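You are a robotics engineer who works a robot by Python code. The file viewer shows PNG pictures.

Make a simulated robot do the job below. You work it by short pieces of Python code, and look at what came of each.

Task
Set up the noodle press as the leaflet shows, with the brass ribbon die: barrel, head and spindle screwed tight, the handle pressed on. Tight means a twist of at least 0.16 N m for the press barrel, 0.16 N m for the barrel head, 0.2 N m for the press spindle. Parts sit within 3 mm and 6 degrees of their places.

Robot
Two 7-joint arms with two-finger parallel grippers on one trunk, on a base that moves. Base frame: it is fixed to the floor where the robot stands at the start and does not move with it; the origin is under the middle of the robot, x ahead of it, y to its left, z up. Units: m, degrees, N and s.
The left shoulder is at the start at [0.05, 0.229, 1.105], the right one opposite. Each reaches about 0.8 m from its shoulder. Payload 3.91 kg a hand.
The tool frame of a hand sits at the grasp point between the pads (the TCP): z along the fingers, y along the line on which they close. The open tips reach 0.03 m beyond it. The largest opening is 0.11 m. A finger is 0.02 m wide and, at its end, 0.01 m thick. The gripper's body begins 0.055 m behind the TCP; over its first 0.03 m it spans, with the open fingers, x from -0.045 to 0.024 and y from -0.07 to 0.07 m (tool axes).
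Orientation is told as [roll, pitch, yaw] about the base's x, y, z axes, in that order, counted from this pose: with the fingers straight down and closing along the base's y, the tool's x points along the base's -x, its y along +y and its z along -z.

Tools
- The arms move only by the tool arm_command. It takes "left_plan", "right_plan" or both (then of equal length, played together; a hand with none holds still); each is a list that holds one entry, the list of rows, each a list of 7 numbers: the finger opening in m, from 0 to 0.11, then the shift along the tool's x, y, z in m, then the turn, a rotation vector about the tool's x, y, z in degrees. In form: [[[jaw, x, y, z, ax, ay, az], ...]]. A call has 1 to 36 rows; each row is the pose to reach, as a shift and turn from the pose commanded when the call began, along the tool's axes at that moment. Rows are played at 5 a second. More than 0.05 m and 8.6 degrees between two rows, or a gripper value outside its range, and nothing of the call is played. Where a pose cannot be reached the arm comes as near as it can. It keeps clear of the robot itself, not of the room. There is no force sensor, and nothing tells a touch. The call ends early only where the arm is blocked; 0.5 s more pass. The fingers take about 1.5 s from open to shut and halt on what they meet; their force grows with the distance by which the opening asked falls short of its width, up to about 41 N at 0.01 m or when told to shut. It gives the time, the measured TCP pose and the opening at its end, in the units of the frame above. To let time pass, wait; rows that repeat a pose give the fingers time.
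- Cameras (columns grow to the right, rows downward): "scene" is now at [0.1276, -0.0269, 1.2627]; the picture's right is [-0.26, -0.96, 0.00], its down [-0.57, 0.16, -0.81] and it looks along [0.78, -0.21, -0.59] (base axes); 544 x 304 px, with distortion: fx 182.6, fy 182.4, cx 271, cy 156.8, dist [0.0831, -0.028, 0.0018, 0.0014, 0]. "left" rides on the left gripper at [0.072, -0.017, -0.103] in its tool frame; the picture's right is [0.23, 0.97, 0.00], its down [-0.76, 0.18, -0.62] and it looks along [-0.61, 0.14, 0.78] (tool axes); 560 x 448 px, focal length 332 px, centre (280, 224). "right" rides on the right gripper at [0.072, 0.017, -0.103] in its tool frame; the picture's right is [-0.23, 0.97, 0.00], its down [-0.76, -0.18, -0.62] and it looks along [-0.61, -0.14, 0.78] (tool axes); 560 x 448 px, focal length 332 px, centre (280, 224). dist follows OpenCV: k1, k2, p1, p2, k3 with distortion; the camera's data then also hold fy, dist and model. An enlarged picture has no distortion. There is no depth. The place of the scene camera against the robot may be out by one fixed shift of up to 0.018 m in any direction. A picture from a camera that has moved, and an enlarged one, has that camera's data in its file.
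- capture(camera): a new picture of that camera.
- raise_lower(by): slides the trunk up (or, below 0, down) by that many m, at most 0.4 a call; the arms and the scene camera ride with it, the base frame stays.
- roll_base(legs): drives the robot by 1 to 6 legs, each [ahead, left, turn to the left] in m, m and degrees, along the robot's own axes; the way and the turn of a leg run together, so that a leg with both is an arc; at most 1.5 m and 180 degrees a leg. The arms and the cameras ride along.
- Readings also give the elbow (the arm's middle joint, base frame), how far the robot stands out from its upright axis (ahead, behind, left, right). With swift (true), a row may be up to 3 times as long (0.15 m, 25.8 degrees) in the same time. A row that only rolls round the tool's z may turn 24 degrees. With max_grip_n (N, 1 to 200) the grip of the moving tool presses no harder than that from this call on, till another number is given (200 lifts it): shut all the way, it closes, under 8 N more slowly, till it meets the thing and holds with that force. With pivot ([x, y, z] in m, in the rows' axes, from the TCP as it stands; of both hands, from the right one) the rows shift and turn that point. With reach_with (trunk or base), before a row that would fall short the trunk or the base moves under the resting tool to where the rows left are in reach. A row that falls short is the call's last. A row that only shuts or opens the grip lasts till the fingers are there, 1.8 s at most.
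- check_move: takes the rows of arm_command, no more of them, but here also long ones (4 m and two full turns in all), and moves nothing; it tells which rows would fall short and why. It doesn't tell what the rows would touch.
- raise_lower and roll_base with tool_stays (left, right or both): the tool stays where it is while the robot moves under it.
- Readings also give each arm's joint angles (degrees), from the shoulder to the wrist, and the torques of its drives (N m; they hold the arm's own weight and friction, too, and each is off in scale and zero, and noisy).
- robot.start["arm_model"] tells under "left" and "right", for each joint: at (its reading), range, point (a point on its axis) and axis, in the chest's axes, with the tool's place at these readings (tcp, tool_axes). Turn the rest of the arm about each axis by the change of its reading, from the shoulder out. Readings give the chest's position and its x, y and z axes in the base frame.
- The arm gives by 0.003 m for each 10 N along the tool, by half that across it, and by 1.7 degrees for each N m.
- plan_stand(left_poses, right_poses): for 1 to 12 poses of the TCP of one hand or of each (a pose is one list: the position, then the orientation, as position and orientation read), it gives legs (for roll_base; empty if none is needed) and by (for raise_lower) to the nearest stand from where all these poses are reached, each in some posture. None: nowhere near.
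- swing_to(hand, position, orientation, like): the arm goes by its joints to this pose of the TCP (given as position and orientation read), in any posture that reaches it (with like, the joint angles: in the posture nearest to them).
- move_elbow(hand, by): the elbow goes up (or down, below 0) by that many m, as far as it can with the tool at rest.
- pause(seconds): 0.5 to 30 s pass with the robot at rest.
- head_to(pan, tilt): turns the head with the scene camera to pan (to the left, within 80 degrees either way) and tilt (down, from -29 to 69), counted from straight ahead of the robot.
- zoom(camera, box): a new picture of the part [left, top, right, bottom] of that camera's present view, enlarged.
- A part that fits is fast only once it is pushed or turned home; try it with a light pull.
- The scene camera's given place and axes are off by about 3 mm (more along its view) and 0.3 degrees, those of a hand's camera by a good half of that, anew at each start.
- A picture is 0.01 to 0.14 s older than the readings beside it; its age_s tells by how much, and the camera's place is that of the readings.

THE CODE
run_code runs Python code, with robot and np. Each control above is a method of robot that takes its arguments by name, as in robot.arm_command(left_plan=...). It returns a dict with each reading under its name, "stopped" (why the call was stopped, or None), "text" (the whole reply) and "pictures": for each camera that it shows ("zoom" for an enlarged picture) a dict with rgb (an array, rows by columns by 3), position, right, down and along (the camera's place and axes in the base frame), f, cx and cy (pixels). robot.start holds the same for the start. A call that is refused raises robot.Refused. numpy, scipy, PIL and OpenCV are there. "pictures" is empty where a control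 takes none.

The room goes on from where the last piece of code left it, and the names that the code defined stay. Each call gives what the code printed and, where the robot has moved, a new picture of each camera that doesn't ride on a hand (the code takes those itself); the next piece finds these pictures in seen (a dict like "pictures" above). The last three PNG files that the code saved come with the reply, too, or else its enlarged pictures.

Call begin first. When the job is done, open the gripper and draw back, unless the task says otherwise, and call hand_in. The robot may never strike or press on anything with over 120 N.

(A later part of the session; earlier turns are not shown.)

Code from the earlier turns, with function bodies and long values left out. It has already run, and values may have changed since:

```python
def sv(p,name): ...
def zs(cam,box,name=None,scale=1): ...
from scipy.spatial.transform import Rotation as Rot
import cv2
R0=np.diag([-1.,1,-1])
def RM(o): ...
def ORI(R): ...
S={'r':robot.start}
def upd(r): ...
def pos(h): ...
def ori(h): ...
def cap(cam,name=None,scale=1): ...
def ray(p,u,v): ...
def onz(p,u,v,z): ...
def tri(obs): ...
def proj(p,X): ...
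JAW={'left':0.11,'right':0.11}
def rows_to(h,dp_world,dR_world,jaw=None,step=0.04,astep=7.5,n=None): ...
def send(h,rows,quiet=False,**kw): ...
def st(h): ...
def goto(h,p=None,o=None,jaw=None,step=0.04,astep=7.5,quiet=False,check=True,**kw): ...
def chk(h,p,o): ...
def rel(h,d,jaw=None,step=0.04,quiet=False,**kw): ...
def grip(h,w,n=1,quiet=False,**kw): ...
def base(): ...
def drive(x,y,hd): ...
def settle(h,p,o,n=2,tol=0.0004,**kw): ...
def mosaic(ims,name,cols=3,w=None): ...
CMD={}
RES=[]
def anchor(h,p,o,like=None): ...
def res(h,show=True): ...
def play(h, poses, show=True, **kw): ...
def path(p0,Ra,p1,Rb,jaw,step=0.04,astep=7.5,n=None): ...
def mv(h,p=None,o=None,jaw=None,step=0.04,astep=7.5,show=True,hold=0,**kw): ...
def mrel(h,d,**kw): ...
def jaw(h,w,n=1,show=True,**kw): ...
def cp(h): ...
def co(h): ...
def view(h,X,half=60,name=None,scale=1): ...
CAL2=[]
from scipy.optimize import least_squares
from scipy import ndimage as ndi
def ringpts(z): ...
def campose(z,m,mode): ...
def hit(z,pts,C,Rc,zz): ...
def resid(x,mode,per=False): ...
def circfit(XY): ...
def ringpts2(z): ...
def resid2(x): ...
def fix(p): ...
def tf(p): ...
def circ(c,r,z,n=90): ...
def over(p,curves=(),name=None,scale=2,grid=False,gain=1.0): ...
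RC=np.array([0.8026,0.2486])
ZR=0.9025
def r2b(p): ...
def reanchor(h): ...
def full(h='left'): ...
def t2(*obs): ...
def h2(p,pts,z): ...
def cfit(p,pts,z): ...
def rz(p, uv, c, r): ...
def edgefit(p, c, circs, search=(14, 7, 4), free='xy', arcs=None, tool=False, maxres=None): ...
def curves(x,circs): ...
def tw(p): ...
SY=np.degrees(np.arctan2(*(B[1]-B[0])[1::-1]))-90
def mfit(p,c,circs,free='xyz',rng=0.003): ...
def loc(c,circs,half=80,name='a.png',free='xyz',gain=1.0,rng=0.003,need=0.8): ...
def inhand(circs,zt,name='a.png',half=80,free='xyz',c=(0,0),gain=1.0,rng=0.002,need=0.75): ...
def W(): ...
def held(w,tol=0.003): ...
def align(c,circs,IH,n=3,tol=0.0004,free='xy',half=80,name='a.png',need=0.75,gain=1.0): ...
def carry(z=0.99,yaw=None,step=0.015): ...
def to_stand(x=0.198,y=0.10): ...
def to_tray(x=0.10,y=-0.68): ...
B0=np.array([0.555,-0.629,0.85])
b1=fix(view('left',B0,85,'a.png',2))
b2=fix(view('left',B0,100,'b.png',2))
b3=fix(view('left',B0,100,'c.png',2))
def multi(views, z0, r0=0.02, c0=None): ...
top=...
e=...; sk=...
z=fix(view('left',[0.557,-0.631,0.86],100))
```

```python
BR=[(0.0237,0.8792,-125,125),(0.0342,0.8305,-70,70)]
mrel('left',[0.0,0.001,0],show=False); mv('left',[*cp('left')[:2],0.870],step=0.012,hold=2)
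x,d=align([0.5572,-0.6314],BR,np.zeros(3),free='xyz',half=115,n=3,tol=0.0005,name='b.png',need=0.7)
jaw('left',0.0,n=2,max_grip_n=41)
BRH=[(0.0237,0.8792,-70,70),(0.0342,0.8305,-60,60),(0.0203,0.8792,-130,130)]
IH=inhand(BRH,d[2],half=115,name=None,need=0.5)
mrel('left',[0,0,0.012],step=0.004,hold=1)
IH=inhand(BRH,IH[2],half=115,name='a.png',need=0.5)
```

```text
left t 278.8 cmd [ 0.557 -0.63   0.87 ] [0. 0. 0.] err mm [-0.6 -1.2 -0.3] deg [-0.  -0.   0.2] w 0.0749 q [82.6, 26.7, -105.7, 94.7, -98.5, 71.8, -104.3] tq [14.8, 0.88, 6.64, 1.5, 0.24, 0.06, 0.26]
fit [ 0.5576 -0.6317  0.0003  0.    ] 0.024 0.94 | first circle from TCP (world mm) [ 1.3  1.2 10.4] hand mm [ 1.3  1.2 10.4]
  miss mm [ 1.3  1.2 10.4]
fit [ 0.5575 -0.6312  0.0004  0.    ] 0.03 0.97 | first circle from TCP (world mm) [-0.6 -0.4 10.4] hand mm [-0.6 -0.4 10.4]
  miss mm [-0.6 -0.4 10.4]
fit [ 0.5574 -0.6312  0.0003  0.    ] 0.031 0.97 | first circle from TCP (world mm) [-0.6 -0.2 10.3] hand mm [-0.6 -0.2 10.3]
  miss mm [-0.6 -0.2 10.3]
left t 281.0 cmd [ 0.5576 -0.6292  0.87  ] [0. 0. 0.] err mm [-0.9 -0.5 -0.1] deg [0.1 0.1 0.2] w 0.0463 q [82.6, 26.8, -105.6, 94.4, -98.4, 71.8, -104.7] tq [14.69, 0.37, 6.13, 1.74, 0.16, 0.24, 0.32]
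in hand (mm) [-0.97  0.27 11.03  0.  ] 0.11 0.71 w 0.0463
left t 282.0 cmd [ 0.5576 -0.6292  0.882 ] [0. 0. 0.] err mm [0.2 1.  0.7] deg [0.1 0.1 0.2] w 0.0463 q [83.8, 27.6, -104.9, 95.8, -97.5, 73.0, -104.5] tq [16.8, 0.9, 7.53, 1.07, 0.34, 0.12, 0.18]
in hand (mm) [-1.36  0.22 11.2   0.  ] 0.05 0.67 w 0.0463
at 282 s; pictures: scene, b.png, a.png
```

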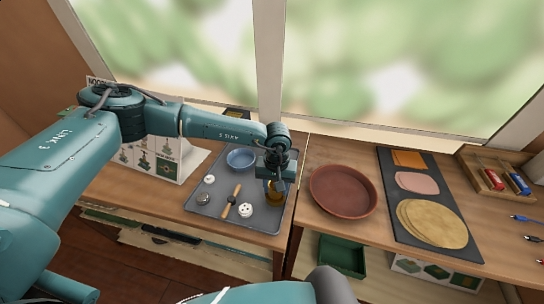

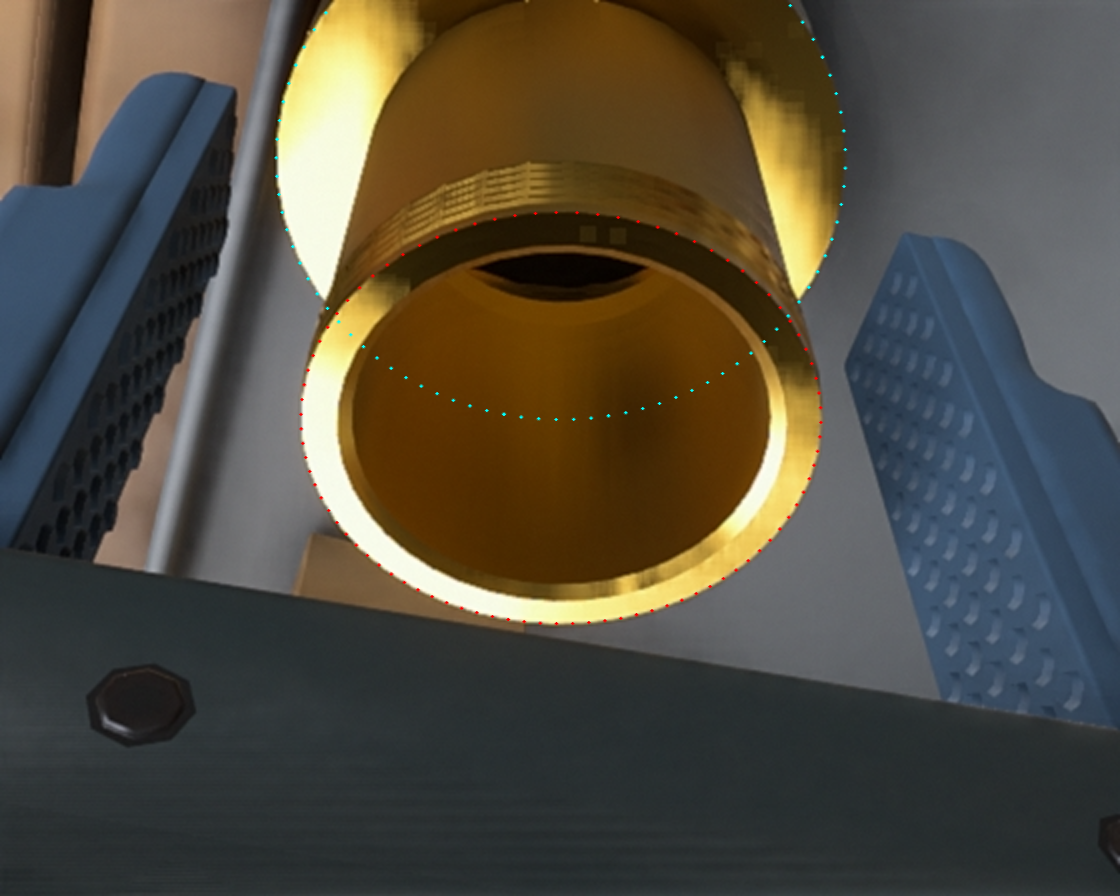

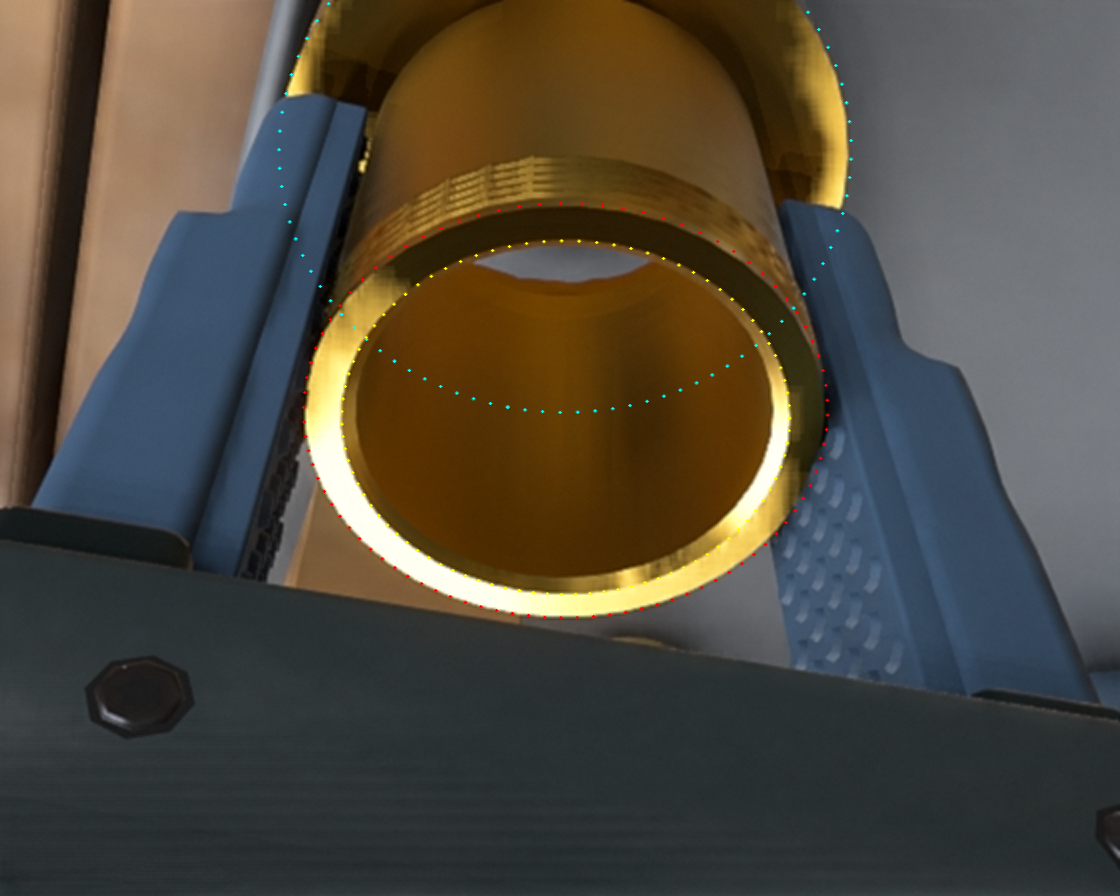

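```python
BRH=[(0.0237,0.8792,-75,75),(0.0237,0.8792,105,255)]
IH=inhand(BRH,0.0103,half=115,name=None,need=0.5)
carry(1.0); held(0.0463); to_stand(); held(0.0463)
IH=inhand(BRH,IH[2],half=115,name=None,need=0.5)
mv('left',[0.70,0.25,1.02],[0,0,0],step=0.015,show=False)
mv('left',[*RC,1.02],step=0.015,hold=2); held(0.0463)
f0=full(); over(f0,[circ(RC,0.028,ZR),circ(RC,0.02275,0.9165)],'a.png')
zs('scene',[225,135,285,185],'b.png',2);
```

```text
in hand (mm) [-0.52  0.28 10.26  0.  ] 0.004 0.94 w 0.0463
base [ 0.1816  0.1153 -6.    ] None t 293.3 out [0.436, 0.295, 0.526, 0.578]
base [ 0.1957  0.0975 -6.    ] None t 294.6 out [0.435, 0.295, 0.526, 0.578]
left t 295.5 cmd [0.6028 0.2567 1.0023] [ 0.   0.  -0.2] err mm [ 0.6 -1.3 -0.5] deg [ 0.   0.1 -0. ] w 0.0463 q [94.2, 52.8, -96.2, 119.6, -89.1, 86.3, -107.9] tq [13.86, -0.03, 7.54, 0.67, 0.33, 0.12, 0.33]
chest [0.1963, 0.0995, 1.199]
in hand (mm) [-0.54  0.3  10.19  0.  ] 0.031 0.82 w 0.0463
left t 301.0 cmd [0.8026 0.2486 1.02  ] [0. 0. 0.] err mm [-1.2 -1.   0.6] deg [ 0.   0.1 -0.3] w 0.0463 q [92.8, 29.2, -92.9, 64.0, -87.1, 89.7, -139.8] tq [20.04, 0.84, 7.42, 0.43, 0.26, 0.03, 0.28]
at 301 s; pictures: scene, a.png, b.png
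```

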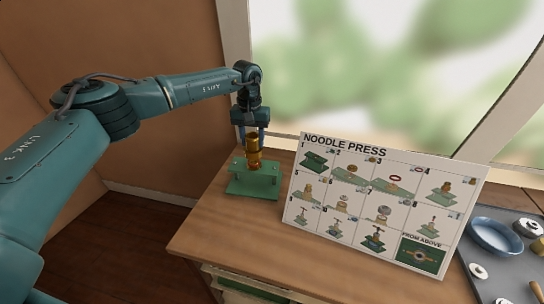

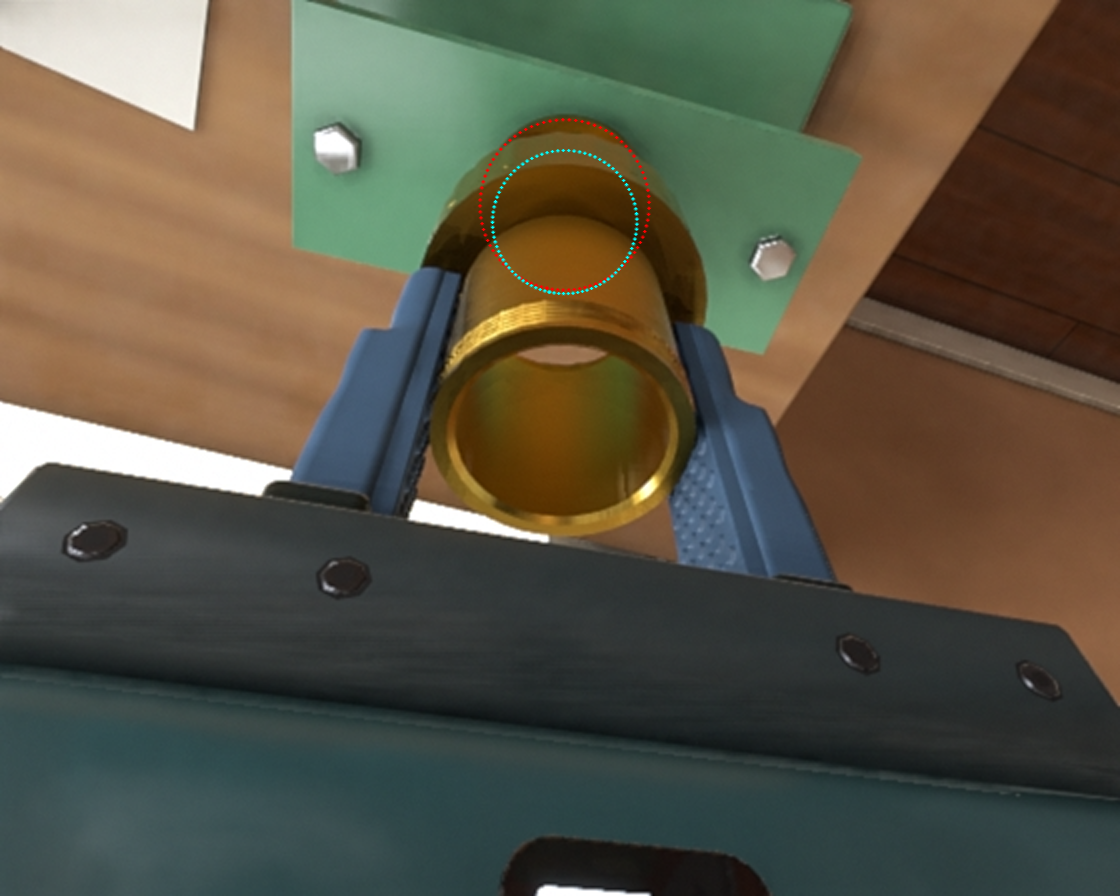

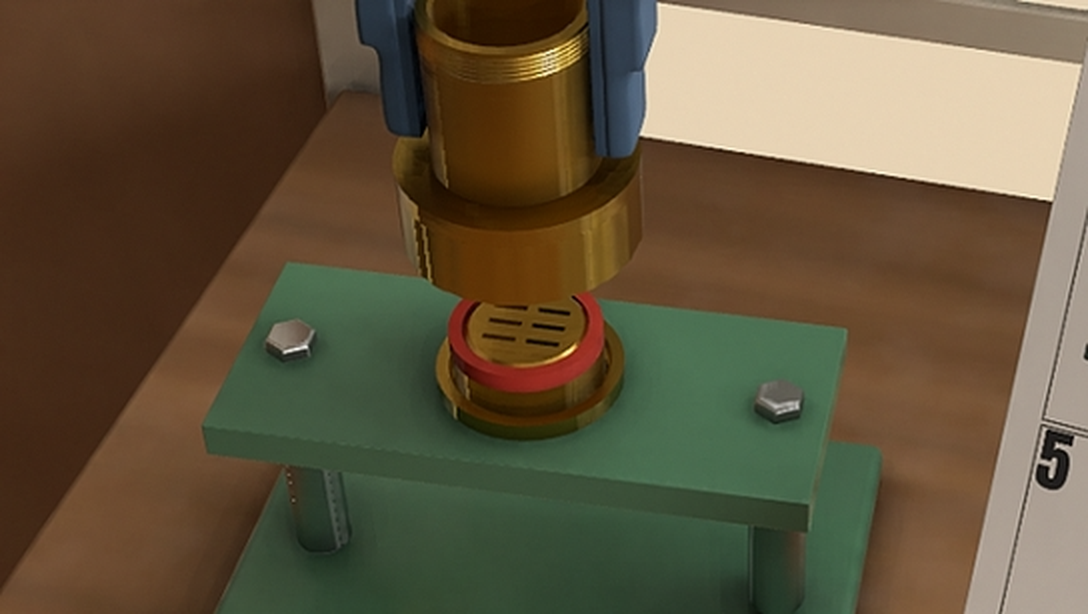

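```python
ZP=0.8965
def rect(x,a,b,z,n=40):
    c,s=np.cos(np.radians(x[2])),np.sin(np.radians(x[2])); Rm=np.array([[c,-s],[s,c]]); out=[]
    for k,(p0,p1,nv) in enumerate([((-a,-b),(-a,b),(-1,0)),((a,-b),(a,b),(1,0)),((-a,-b),(a,-b),(0,-1)),((-a,b),(a,b),(0,1))]):
        t=np.linspace(0.03,0.97,n*(2 if k<2 else 1))[:,None]; P=(np.array(p0)*(1-t)+np.array(p1)*t)@Rm.T+x[:2]
        out.append((np.c_[P,np.full(len(P),z)],np.r_[Rm@nv,0],k))
    return out
def standfit(p,x0=None,free=(0,1,2),name=None,show=True):
    im=cv2.GaussianBlur(np.asarray(p['rgb']).astype(np.float32),(0,0),0.6)
    x=np.array([*RC,SY,0,PA,PB]) if x0 is None else np.array(x0,float); C=np.array(p['position']); Rc=np.stack([p['right'],p['down'],p['along']],1)
    for sr in (5,2.5,1.5):
        obs=[]
        for P,nv,k in rect(x,x[4],x[5],ZP+x[3]):
            near=(C-P.mean(0))@nv>0
            uv=proj(p,P); tg=np.gradient(uv,axis=0); n=np.c_[tg[:,1],-tg[:,0]]; n/=np.linalg.norm(n,axis=1)[:,None]
            n*=np.sign(((proj(p,P+nv*1e-3)-uv)*n).sum(1))[:,None]
            sw=np.abs(((proj(p,P-[0,0,0.012])-uv)*n).sum(1))
            t=np.arange(-sr,sr+0.01,0.125)
            for q,m,w in zip(uv,n,sw):
                if near and w<4: continue
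                L=q[None]+np.r_[-sr-3,t][:,None]*m[None]-0.5
                if L.min()<1 or L[:,0].max()>im.shape[1]-2 or L[:,1].max()>im.shape[0]-2: continue
                v=np.stack([ndi.map_coordinates(im[...,j],[L[:,1],L[:,0]],order=1) for j in range(3)],1)
                ins=v[0]; v=v[1:]
                if not(ins[1]>ins[0]*1.12 and ins[1]>ins[2]*1.08): continue
                if not near and v[-1][2]>v[-1][0]*1.25 and v[-1][2]>v[-1][1]: continue
                g=np.linalg.norm(np.gradient(ndi.gaussian_filter1d(v,3,axis=0),axis=0),axis=1)*np.exp(-0.5*(t/sr)**2); j=g.argmax()
                if g[j]>0.4 and 0<j<len(t)-1: obs.append((*(q+t[j]*m),k))
        obs=np.array(obs); d=np.c_[(obs[:,0]-p['cx'])/p['f'],(obs[:,1]-p['cy'])/p['f'],np.ones(len(obs))]@Rc.T; K=obs[:,2].astype(int); idx=list(free)
        def f(y):
            w=x.copy(); w[idx]=y; X=(C+d*((ZP+w[3]-C[2])/d[:,2])[:,None])[:,:2]-w[:2]
            c,s=np.cos(np.radians(w[2])),np.sin(np.radians(w[2])); u=X@[c,s]; v=X@[-s,c]
            return np.choose(K,[u+w[4],u-w[4],v+w[5],v-w[5]])*1000
        s=least_squares(f,x[idx],loss='cauchy',f_scale=0.2,x_scale=np.array([1e-3,1e-3,1,1e-3,1e-3,1e-3])[idx]); x[idx]=s.x
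    if show: print('stand',x[:2].round(4),'yaw',x[2].round(2),'dz,a,b',x[3:].round(4),'n',np.bincount(K,minlength=4),'med',np.median(np.abs(s.fun)).round(2))
    if name: over(p,[P for P,_,_ in rect(x,x[4],x[5],ZP+x[3])],name)
    return x
PA,PB=0.038,0.0903
for z in CAL2:
    q=fix(z['full']); xr,e,fr=edgefit(fix(z),RC,[(0.028,ZR)],free='xyz')
    x=standfit(q,[xr[0],xr[1],SY,xr[2],PA,PB],free=(0,1,2,4,5)); print('   rel ring',((x[:2]-xr[:2])*1000).round(2),e,fr)
standfit(f0,name='a.png')
```

```text
stand [0.8098 0.6436] yaw -1.02 dz,a,b [ 0.0002  0.038  -0.305 ] n [54 47  0 40] med 0.08
   rel ring [  7.11 394.84] 0.029 1.0
stand [1.2526 0.2382] yaw -1.21 dz,a,b [ 0.0006 -0.4125  0.0898] n [ 0 80 17 19] med 0.09
   rel ring [451.15  -9.68] 0.02 1.0
stand [0.8029 0.2475] yaw -1.13 dz,a,b [0.0001 0.0379 0.0898] n [57 70 34 22] med 0.05
   rel ring [ 0.01 -0.14] 0.007 1.0
stand [ 0.7978 -0.0602] yaw -1.07 dz,a,b [0.0009 0.038  0.3988] n [25 20  0 35] med 0.06
   rel ring [  -5.64 -308.72] 0.008 1.0
stand [0.8031 0.2488] yaw -1.18 dz,a,b [-0.0012  0.0379  0.0896] n [69 80 25 30] med 0.05
   rel ring [0.19 0.11] 0.013 1.0
stand [0.8154 0.6616] yaw -1.72 dz,a,b [0.0003 0.038  0.5014] n [ 8  6 32  0] med 0.08
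   rel ring [ 12.53 413.15] 0.025 1.0
stand [0.8022 0.1933] yaw -1.01 dz,a,b [0.0003 0.038  0.0352] n [80 80 37  8] med 0.1
   rel ring [ -0.98 -54.77] 0.015 1.0
stand [0.7893 0.2491] yaw -0.81 dz,a,b [0.0002 0.024  0.09  ] n [80  6 40 40] med 0.09
   rel ring [-14.08   0.07] 0.009 1.0
stand [0.8055 0.3972] yaw -1.08 dz,a,b [ 0.0015  0.038  -0.0595] n [23 20  0 37] med 0.06
   rel ring [  2.86 149.31] 0.009 1.0
stand [0.8027 0.2482] yaw -1.1 dz,a,b [0.0007 0.0379 0.0898] n [80 78 15 21] med 0.07
   rel ring [0.03 0.03] 0.015 1.0
stand [0.8024 0.2495] yaw -1.06 dz,a,b [0.0002 0.0379 0.0897] n [76 60 40 40] med 0.06
   rel ring [ 0.02 -0.13] 0.021 1.0
stand [0.8023 0.2493] yaw -1.12 dz,a,b [0.0014 0.0379 0.0898] n [80 62 27 38] med 0.06
   rel ring [-0.03 -0.07] 0.018 1.0
stand [0.8022 0.2488] yaw -1.14 dz,a,b [0.     0.038  0.0903] n [ 0 25 40 40] med 0.19
at 301 s; pictures: a.png
```

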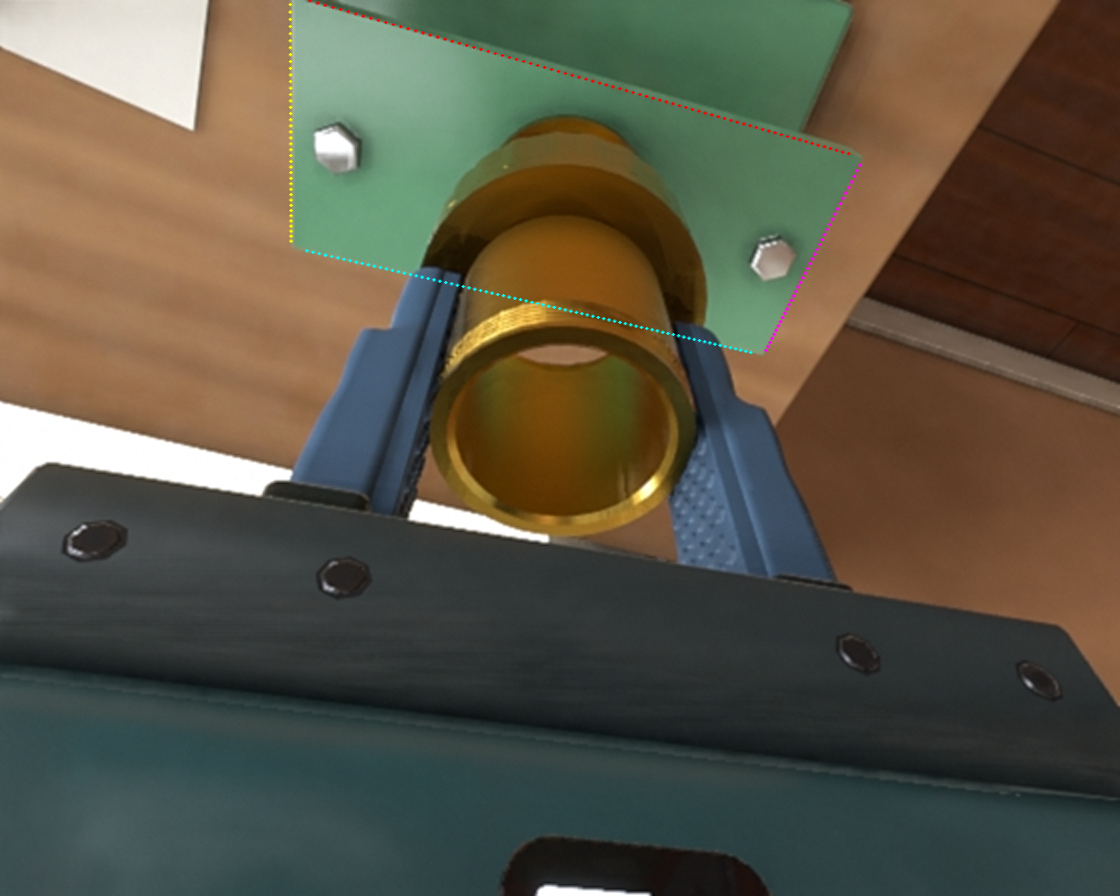

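```python
PA,PB=0.0379,0.0898
def smiss(IH,name=None,free=(0,1,2,3),show=False):
    p=full(); x=standfit(p,free=free,name=name,show=show); S['z']=p
    off=np.array([x[0],x[1],ZP+x[3]])-p['toolP']; Rw=p['toolR']@R0
    d=off-Rw@np.array([IH[0],IH[1],0]); print('  stand yaw %.2f centre'%x[2],x[:2].round(4),'miss mm',(d[:2]*1000).round(1),'TCP over plate %.1f'%(-off[2]*1000),'cmd %.1f'%((cp('left')[2]-ZP)*1000))
    return d,x
def salign(IH,n=4,tol=0.0004,name=None,free=(0,1,2,3)):
    for i in range(n):
        d,x=smiss(IH,name,free)
        if np.linalg.norm(d[:2])<tol or i==n-1: return d
        assert np.linalg.norm(d[:2])<0.006
        mrel('left',[0.8*d[0],0.8*d[1],0],hold=1,show=False)
mv('left',None,[0,0,90],show=False); mv('left',None,[0,0,180],show=False); held(0.0463)
mv('left',[*RC,0.99],step=0.01,hold=1); salign(IH,n=2)
mv('left',[*cp('left')[:2],0.969],step=0.005,hold=1); salign(IH,name='a.png')
IH=inhand(BRH,IH[2],half=115,name=None,need=0.5)
zs('scene',[225,135,285,185],'b.png',2);
```

```text
left t 307.5 cmd [0.8026 0.2486 0.99  ] [  0.   0. 180.] err mm [-1.1 -0.2  1. ] deg [ 0.1  0.1 -0. ] w 0.0463 q [93.3, 28.8, -98.9, 63.9, -84.2, 84.7, 40.2] tq [19.72, 0.58, 7.27, -0.14, 0.19, 0.07, 0.17]
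  stand yaw -1.09 centre [0.8029 0.2482] miss mm [0.1 2.1] TCP over plate 93.2 cmd 93.5
  stand yaw -1.23 centre [0.8025 0.2484] miss mm [1.  0.4] TCP over plate 93.4 cmd 93.5
left t 309.6 cmd [0.8026 0.2503 0.969 ] [  0.   0. 180.] err mm [ 0.5 -0.7  0.5] deg [ 0.1  0.1 -0. ] w 0.0463 q [91.3, 28.8, -99.4, 63.4, -85.0, 82.7, 39.8] tq [19.26, 0.2, 7.64, -0.27, 0.23, 0.0, 0.29]
  stand yaw -1.00 centre [0.8029 0.2496] miss mm [-0.8 -0.2] TCP over plate 72.3 cmd 72.5
  stand yaw -1.12 centre [0.8039 0.2483] miss mm [ 0.1 -0.2] TCP over plate 72.2 cmd 72.5
in hand (mm) [-1.8   0.04 11.3   0.  ] 0.066 0.76 w 0.0463
at 310 s; pictures: scene, a.png, b.png
```

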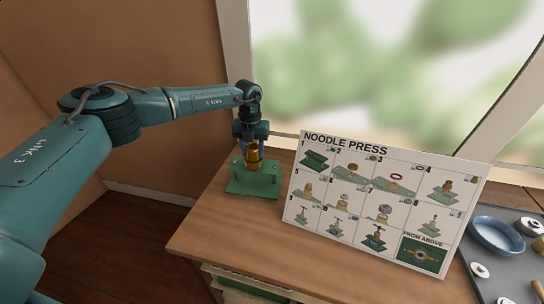

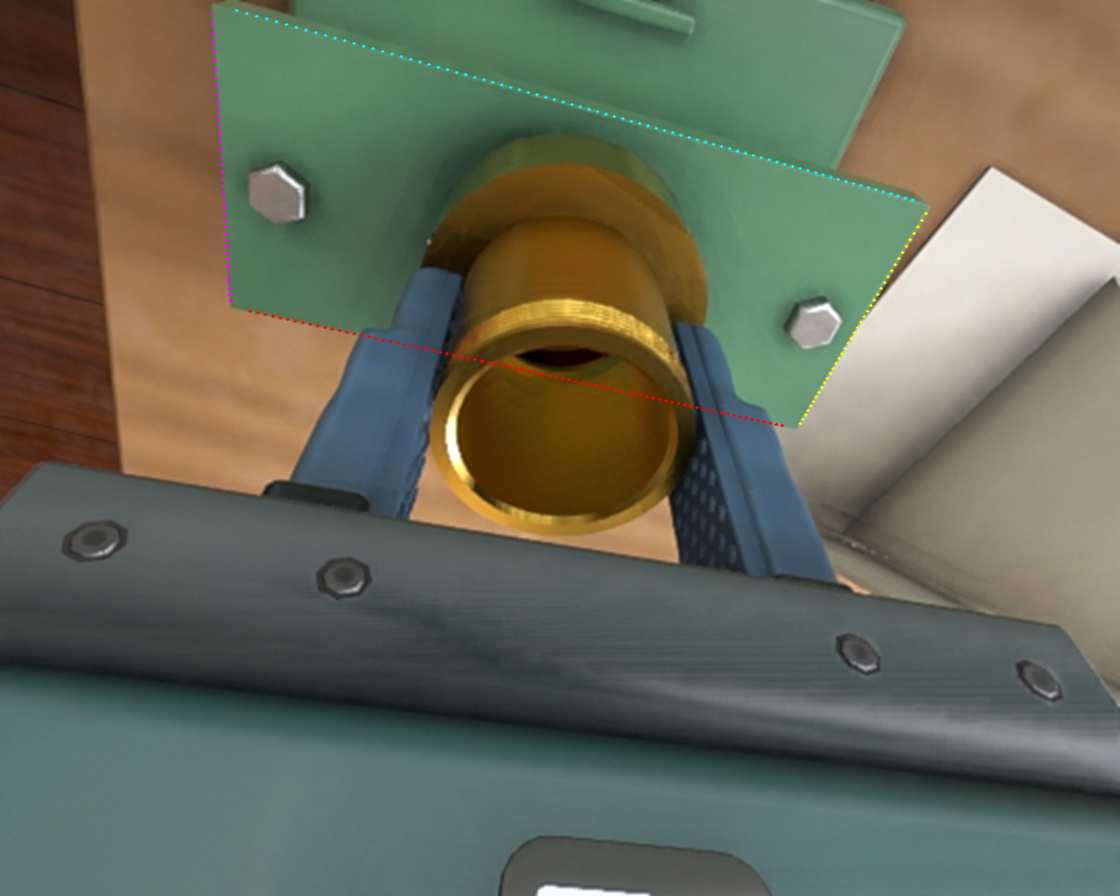

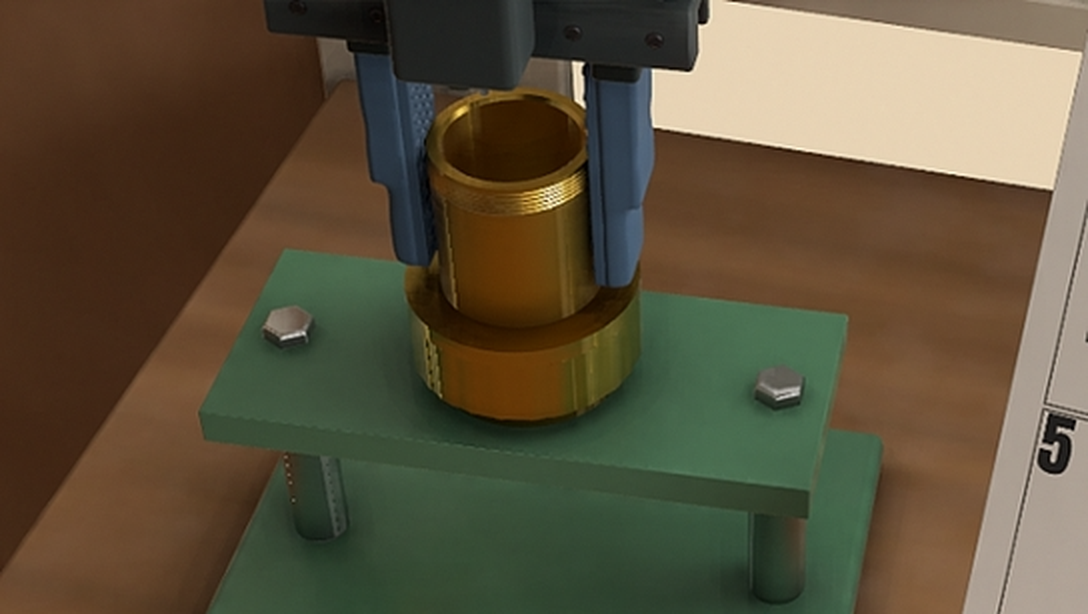

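```python
IH=np.array([-0.00053,0.00029,0.0102])
def Rz(a): return Rot.from_euler('z',a,degrees=True).as_matrix()
def turn(da,dz=0.0,IH=(0,0,0),astep=7.5,hold=1,show=False,**kw):
    p0,Ra=CMD['left']; o=np.array([IH[0],IH[1],0]); c=p0+Ra@R0@o
    n=int(np.ceil(abs(da)/astep)); P=[]
    for k in range(1,n+1):
        R=Rz(da*k/n)@Ra; P.append((c-R@R0@o+[0,0,dz*k/n],R,JAW['left']))
    return play('left',P+[P[-1]]*hold,show,**kw)
def tq(n=3):
    T=[S['r']['left_joint torques']]
    for i in range(n-1): upd(robot.pause(seconds=0.5)); T.append(S['r']['left_joint torques'])
    return np.mean(T,0)
def state(n=3):
    t=tq(n); e=RES[-1]; a=np.degrees(Rot.from_matrix(RM(ori('left'))@CMD['left'][1].T).as_rotvec())
    print('yaw %.1f q7 %.1f'%(co('left')[2]%360,S['r']['left_joint angles'][6]),'err',((pos('left')-cp('left'))*1000).round(1),a.round(2),'tq',t.round(2),'w',W())
    return t,a
turn(110,IH=IH); state(); smiss(IH,free=(0,1,2,3))
for i in range(4):
    mrel('left',[0,0,-0.0015],hold=1,show=False); state(); d,x=smiss(IH,name='a.png')
```

```text
yaw 290.0 q7 149.6 err [-0.1 -0.4  0.8] [-0.26  0.12 -0.2 ] tq [19.78  0.21  7.35 -0.47  0.24  0.12  0.27] w 0.0463
  stand yaw -1.13 centre [0.8031 0.2483] miss mm [ 0.5 -0.1] TCP over plate 72.8 cmd 72.5
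yaw 290.0 q7 149.5 err [-1.3 -0.6  0.4] [-0.26  0.12 -0.2 ] tq [19.71  0.2   7.29 -0.5   0.18  0.08  0.23] w 0.0463
Traceback (most recent call last):
  File "code55", line 19, in <module>
    mrel('left',[0,0,-0.0015],hold=1,show=False); state(); d,x=smiss(IH,name='a.png')
                                                               ~~~~~^^^^^^^^^^^^^^^^^
  File "code54", line 3, in smiss
    p=full(); x=standfit(p,free=free,name=name,show=show); S['z']=p
                ~~~~~~~~^^^^^^^^^^^^^^^^^^^^^^^^^^^^^^^^^
  File "code53", line 29, in standfit
    obs=np.array(obs); d=np.c_[(obs[:,0]-p['cx'])/p['f'],(obs[:,1]-p['cy'])/p['f'],np.ones(len(obs))]@Rc.T; K=obs[:,2].astype(int); idx=list(free)
                                ~~~^^^^^
IndexError: too many indices for array: array is 1-dimensional, but 2 were indexed
at 316 s; pictures: scene
```

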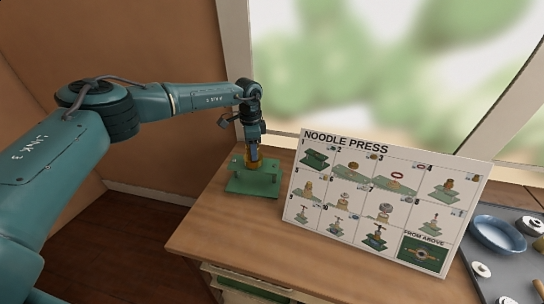

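```python
import inspect
def standfit(p,x0=None,free=(0,1,2),name=None,show=True):
    im=cv2.GaussianBlur(np.asarray(p['rgb']).astype(np.float32),(0,0),0.6)
    x=np.array([*RC,SY,0,PA,PB]) if x0 is None else np.array(x0,float); xp=x.copy(); C=np.array(p['position']); Rc=np.stack([p['right'],p['down'],p['along']],1)
    for sr in (5,2.5,1.5):
        obs=[]
        for P,nv,k in rect(x,x[4],x[5],ZP+x[3]):
            near=(C-P.mean(0))@nv>0
            uv=proj(p,P); tg=np.gradient(uv,axis=0); n=np.c_[tg[:,1],-tg[:,0]]; n/=np.linalg.norm(n,axis=1)[:,None]
            n*=np.sign(((proj(p,P+nv*1e-3)-uv)*n).sum(1))[:,None]
            sw=np.abs(((proj(p,P-[0,0,0.012])-uv)*n).sum(1))
            t=np.arange(-sr,sr+0.01,0.125)
            for q,m,w in zip(uv,n,sw):
                if near and w<4: continue
                L=q[None]+np.r_[-sr-3,t][:,None]*m[None]-0.5
                if L.min()<1 or L[:,0].max()>im.shape[1]-2 or L[:,1].max()>im.shape[0]-2: continue
                v=np.stack([ndi.map_coordinates(im[...,j],[L[:,1],L[:,0]],order=1) for j in range(3)],1)
                ins=v[0]; v=v[1:]
                if not(ins[1]>ins[0]*1.12 and ins[1]>ins[2]*1.08): continue
                if not near and v[-1][2]>v[-1][0]*1.25 and v[-1][2]>v[-1][1]: continue
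                g=np.linalg.norm(np.gradient(ndi.gaussian_filter1d(v,3,axis=0),axis=0),axis=1)*np.exp(-0.5*(t/sr)**2); j=g.argmax()
                if g[j]>0.4 and 0<j<len(t)-1: obs.append((*(q+t[j]*m),k))
        if len(obs)<10: print('no edges'); return xp
        obs=np.array(obs); d=np.c_[(obs[:,0]-p['cx'])/p['f'],(obs[:,1]-p['cy'])/p['f'],np.ones(len(obs))]@Rc.T; K=obs[:,2].astype(int); idx=list(free)
        def f(y):
            w=x.copy(); w[idx]=y; X=(C+d*((ZP+w[3]-C[2])/d[:,2])[:,None])[:,:2]-w[:2]
            c,s=np.cos(np.radians(w[2])),np.sin(np.radians(w[2])); u=X@[c,s]; v=X@[-s,c]
            r=np.choose(K,[u+w[4],u-w[4],v+w[5],v-w[5]])*1000
            return np.r_[np.sign(r)*0.2*np.sqrt(np.log1p((r/0.2)**2)),(w[:2]-xp[:2])/0.001*0.5,(w[3]-xp[3])/0.0007*0.7]
        s=least_squares(f,x[idx],x_scale=np.array([1e-3,1e-3,1,1e-3,1e-3,1e-3])[idx]); x[idx]=s.x
    S['K']=np.bincount(K,minlength=4)
    if show: print('stand',x[:2].round(4),'yaw',x[2].round(2),'dz,a,b',x[3:].round(4),'n',S['K'],'med',np.median(np.abs(s.fun)).round(2))
    if name: over(p,[P for P,_,_ in rect(x,x[4],x[5],ZP+x[3])],name)
    return x
for i in range(4):
    mrel('left',[0,0,-0.0015],hold=1,show=False); state(); d,x=smiss(IH,name='a.png')
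zs('scene',[225,135,285,185],'b.png',2);
```

```text
yaw 290.0 q7 149.7 err [ 0.9 -0.6 -0.6] [-0.28 -0.1  -0.2 ] tq [19.41  0.76  7.12 -0.11  0.5   0.87  0.3 ] w 0.0463
  stand yaw -1.18 centre [0.8016 0.248 ] miss mm [-0.4  0.2] TCP over plate 69.2 cmd 69.5
yaw 290.0 q7 149.6 err [ 0.9 -0.6  0.9] [-0.28 -0.1  -0.2 ] tq [18.49  0.9   6.48 -0.05  0.33  0.63  0.25] w 0.0463
  stand yaw -1.09 centre [0.8017 0.2479] miss mm [-0.3  0.2] TCP over plate 69.1 cmd 68.0
yaw 290.0 q7 149.4 err [ 0.9 -0.6  2.3] [-0.28 -0.1  -0.2 ] tq [16.19  0.05  5.57  0.42  0.24 -0.05  0.36] w 0.0463
  stand yaw -1.16 centre [0.8016 0.248 ] miss mm [-0.4  0.3] TCP over plate 69.1 cmd 66.5
yaw 290.0 q7 149.5 err [ 0.9 -0.6  3.8] [-0.28 -0.1  -0.2 ] tq [13.36  0.14  4.57  0.45  0.54  0.62  0.22] w 0.0463
  stand yaw -1.22 centre [0.8016 0.2481] miss mm [-0.4  0.3] TCP over plate 69.2 cmd 65.0
at 322 s; pictures: scene, a.png, b.png
```

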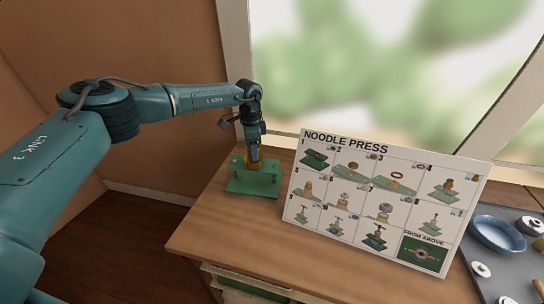

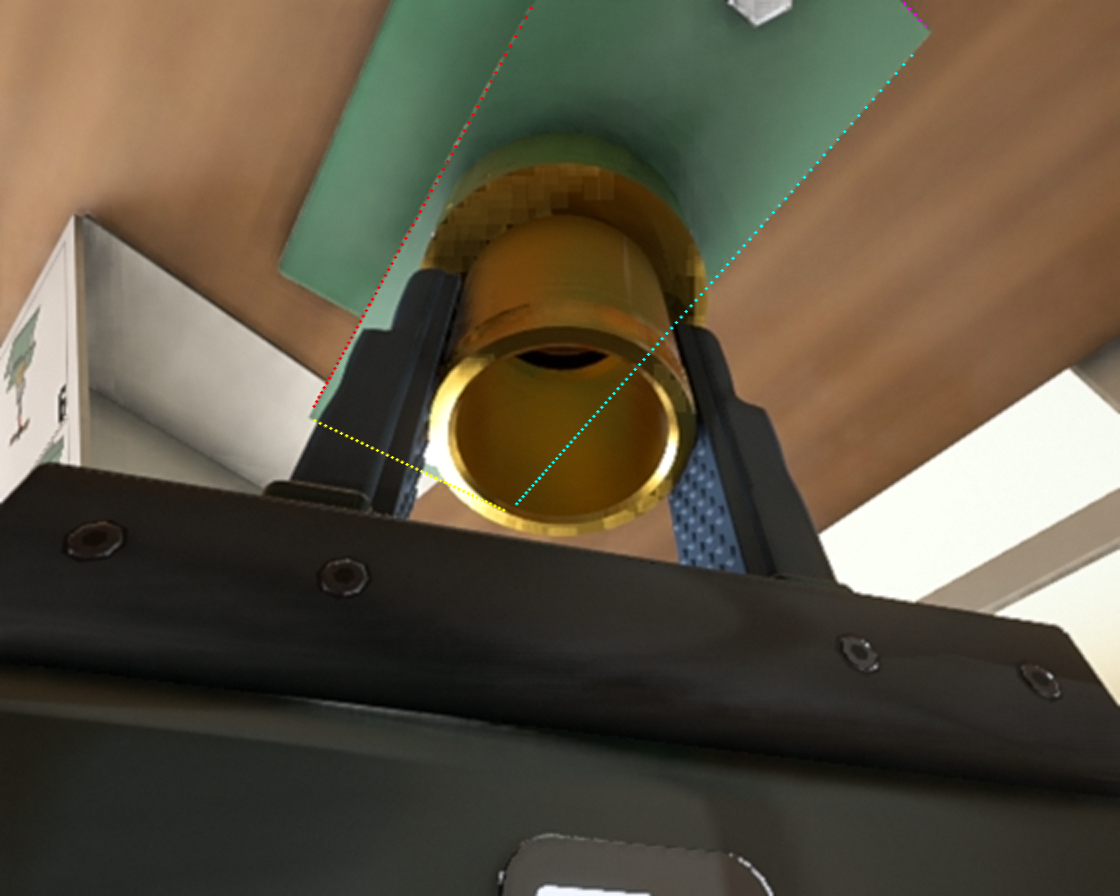

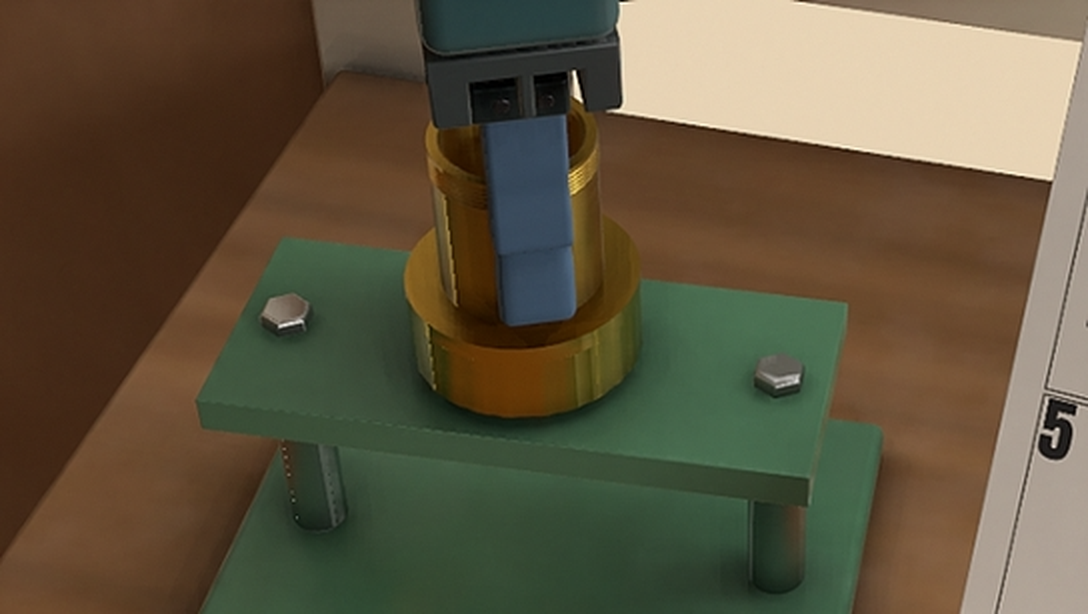

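```python
mrel('left',[0,0,0.0025],hold=1,show=False)
jaw('left',0.0,n=2,max_grip_n=12); state()
for i in range(4):
    turn(-30,0,IH=IH); t,a=state(); d,x=smiss(IH,name='a.png')
    if abs(a[2])>0.6 or abs(x[2]-SY)>0.6: break
```

```text
left t 323.2 cmd [0.8025 0.2493 0.964 ] [  0.   0. -70.] err mm [ 0.8 -0.6  1.3] deg [-0.3 -0.1 -0.2] w 0.0467 q [93.1, 28.4, -102.7, 63.4, -82.3, 81.0, 149.5] tq [15.29, 0.77, 4.75, 0.53, 0.31, 0.53, 0.38]
yaw 290.0 q7 149.6 err [ 0.8 -0.6  1.3] [-0.28 -0.1  -0.1 ] tq [15.18  0.71  5.04  0.4   0.41  0.71  0.26] w 0.0467
yaw 260.0 q7 120.1 err [ 0.5 -1.1  2.2] [0.02 0.1  0.1 ] tq [17.11  0.55  6.37  0.55  0.55  0.59  0.25] w 0.0467
  stand yaw -0.61 centre [0.8026 0.2489] miss mm [0.2 0.3] TCP over plate 69.2 cmd 67.5
yaw 230.0 q7 89.9 err [-0.4 -0.6  1.1] [-0.15  0.13  0.  ] tq [16.75  1.26  5.76 -0.63 -0.05  0.54  0.25] w 0.0467
  stand yaw -0.39 centre [0.8025 0.2486] miss mm [-0.2  0.6] TCP over plate 68.7 cmd 67.5
at 329 s; pictures: scene, a.png
```

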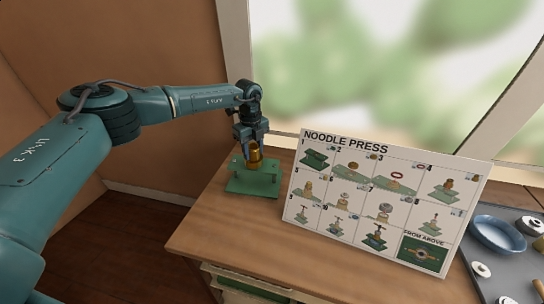

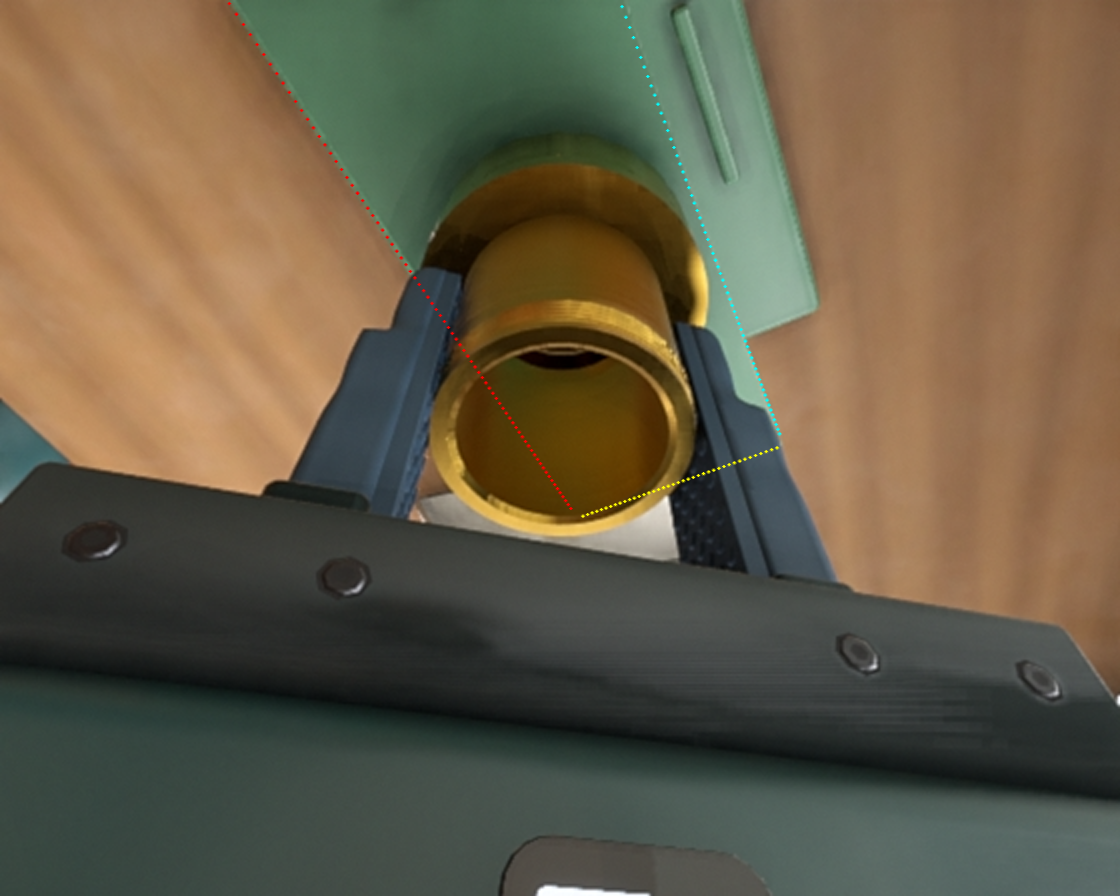

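```python
for i in range(4):
    turn(-30,-0.00015,IH=IH); t,a=state(); d,x=smiss(IH,name='a.png')
    if abs(a[2])>0.6 or abs(x[2]-SY)>1.5: break
zs('scene',[225,135,285,185],'b.png',2);
```

```text
yaw 200.0 q7 59.7 err [-0.3 -1.1  2.3] [ 0.03  0.22 -0.2 ] tq [17.37  0.74  6.53 -0.78 -0.37 -0.3   0.3 ] w 0.0467
  stand yaw -1.20 centre [0.8024 0.2494] miss mm [0.2 0.3] TCP over plate 69.1 cmd 67.4
yaw 170.0 q7 30.2 err [-1.1  0.2  1.3] [0.  0.  0.2] tq [17.52  0.33  6.14  0.42  0.   -0.02  0.27] w 0.0466
  stand yaw -1.17 centre [0.8033 0.2473] miss mm [ 0.7 -0.1] TCP over plate 68.5 cmd 67.2
yaw 140.0 q7 0.3 err [-1.  -0.3  0.7] [0.  0.  0.1] tq [16.69 -0.02  6.25  0.82  0.46  0.27  0.28] w 0.0466
  stand yaw -0.88 centre [0.8031 0.2477] miss mm [ 0.3 -0.5] TCP over plate 68.5 cmd 67.1
yaw 110.0 q7 -29.8 err [-0.9  0.1  0.8] [0.19 0.07 0.2 ] tq [17.07 -0.78  6.58  0.53  0.68 -0.09  0.28] w 0.0465
  stand yaw -1.30 centre [0.8017 0.2483] miss mm [-0.2 -0.9] TCP over plate 69.5 cmd 66.9
at 337 s; pictures: scene, a.png, b.png
```

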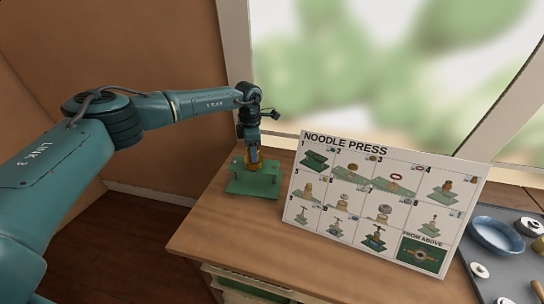

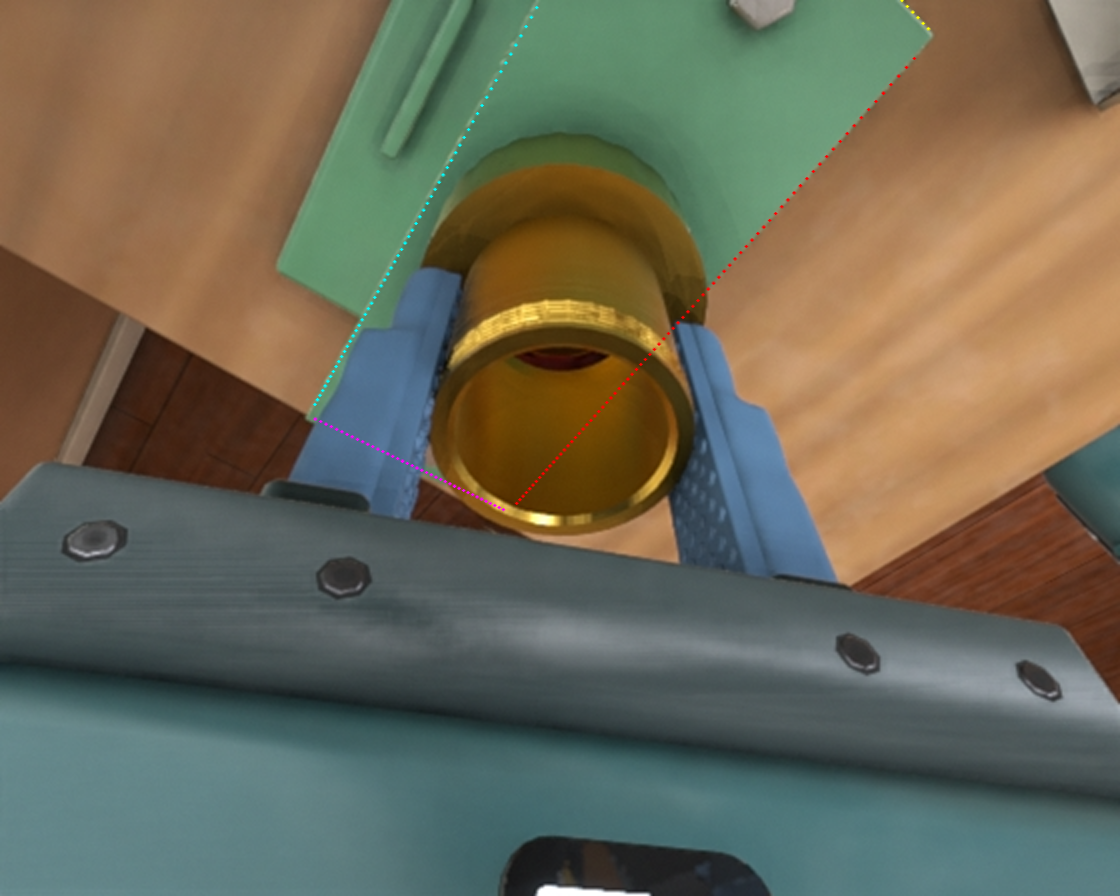

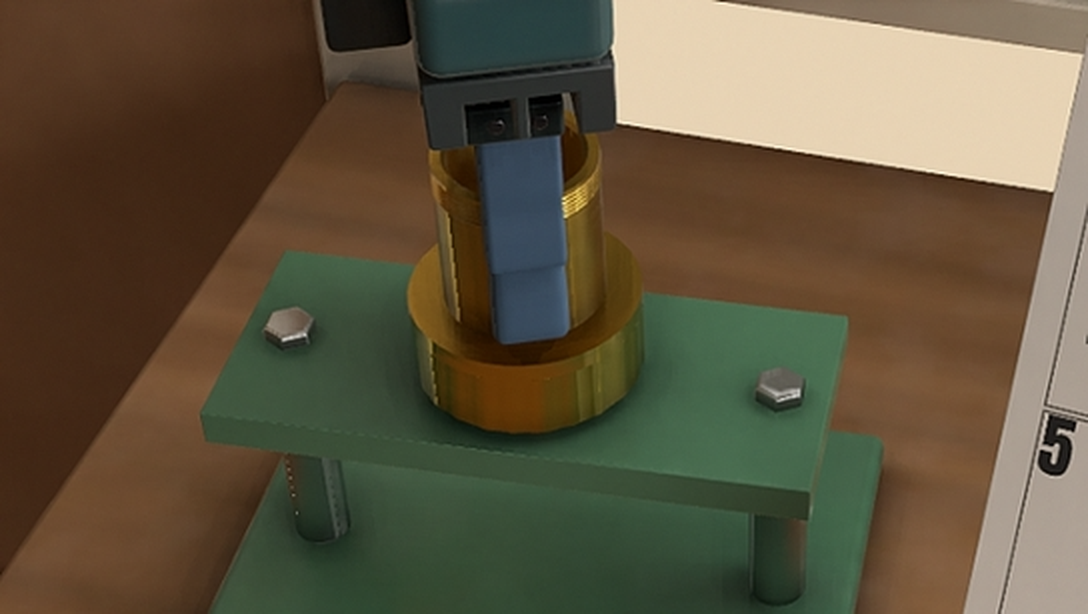

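```python
for da in (-30,-30,-25,-25,-20):
    turn(da,-0.0001,IH=IH); t,a=state(); d,x=smiss(IH,name='a.png')
    if abs(a[2])>0.6 or abs(x[2]-SY)>1.5: break
zs('scene',[225,135,285,185],'b.png',2);
```

```text
yaw 80.0 q7 -59.9 err [1.1 0.4 1.5] [ 0.3  -0.05  0.1 ] tq [16.99 -0.81  6.65  0.91  0.69 -0.32  0.27] w 0.0465
  stand yaw -1.36 centre [0.8029 0.2489] miss mm [0.2 0.7] TCP over plate 68.8 cmd 66.8
yaw 50.0 q7 -90.3 err [1.4 0.3 1.6] [ 0.   0.  -0.3] tq [17.8  -0.33  7.19  0.99  0.85  0.32  0.22] w 0.0465
  stand yaw -0.64 centre [0.8031 0.2486] miss mm [0.3 0.2] TCP over plate 69.2 cmd 66.7
yaw 25.0 q7 -115.1 err [1.3 0.9 1.4] [ 0.17 -0.14 -0.2 ] tq [16.89 -1.03  6.64  1.45  0.98  0.09  0.21] w 0.0465
  stand yaw -1.15 centre [0.8026 0.2479] miss mm [-0.2 -0.6] TCP over plate 68.1 cmd 66.6
yaw 360.0 q7 -140.0 err [1.5 0.6 1.4] [ 0.  -0.2  0.1] tq [16.73 -0.12  6.55  1.01  0.92  0.42  0.19] w 0.0465
  stand yaw -1.13 centre [0.8017 0.248 ] miss mm [-2.4 -0.1] TCP over plate 68.1 cmd 66.5
yaw 340.0 q7 -159.6 err [ 1.  -1.2  1.5] [-0.04 -0.41  0.2 ] tq [16.06 -0.17  6.18  1.97  1.15  0.7   0.26] w 0.0465
  stand yaw -1.00 centre [0.802  0.2475] miss mm [-0.2 -0.2] TCP over plate 67.9 cmd 66.4
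at 347 s; pictures: scene, a.png, b.png
```

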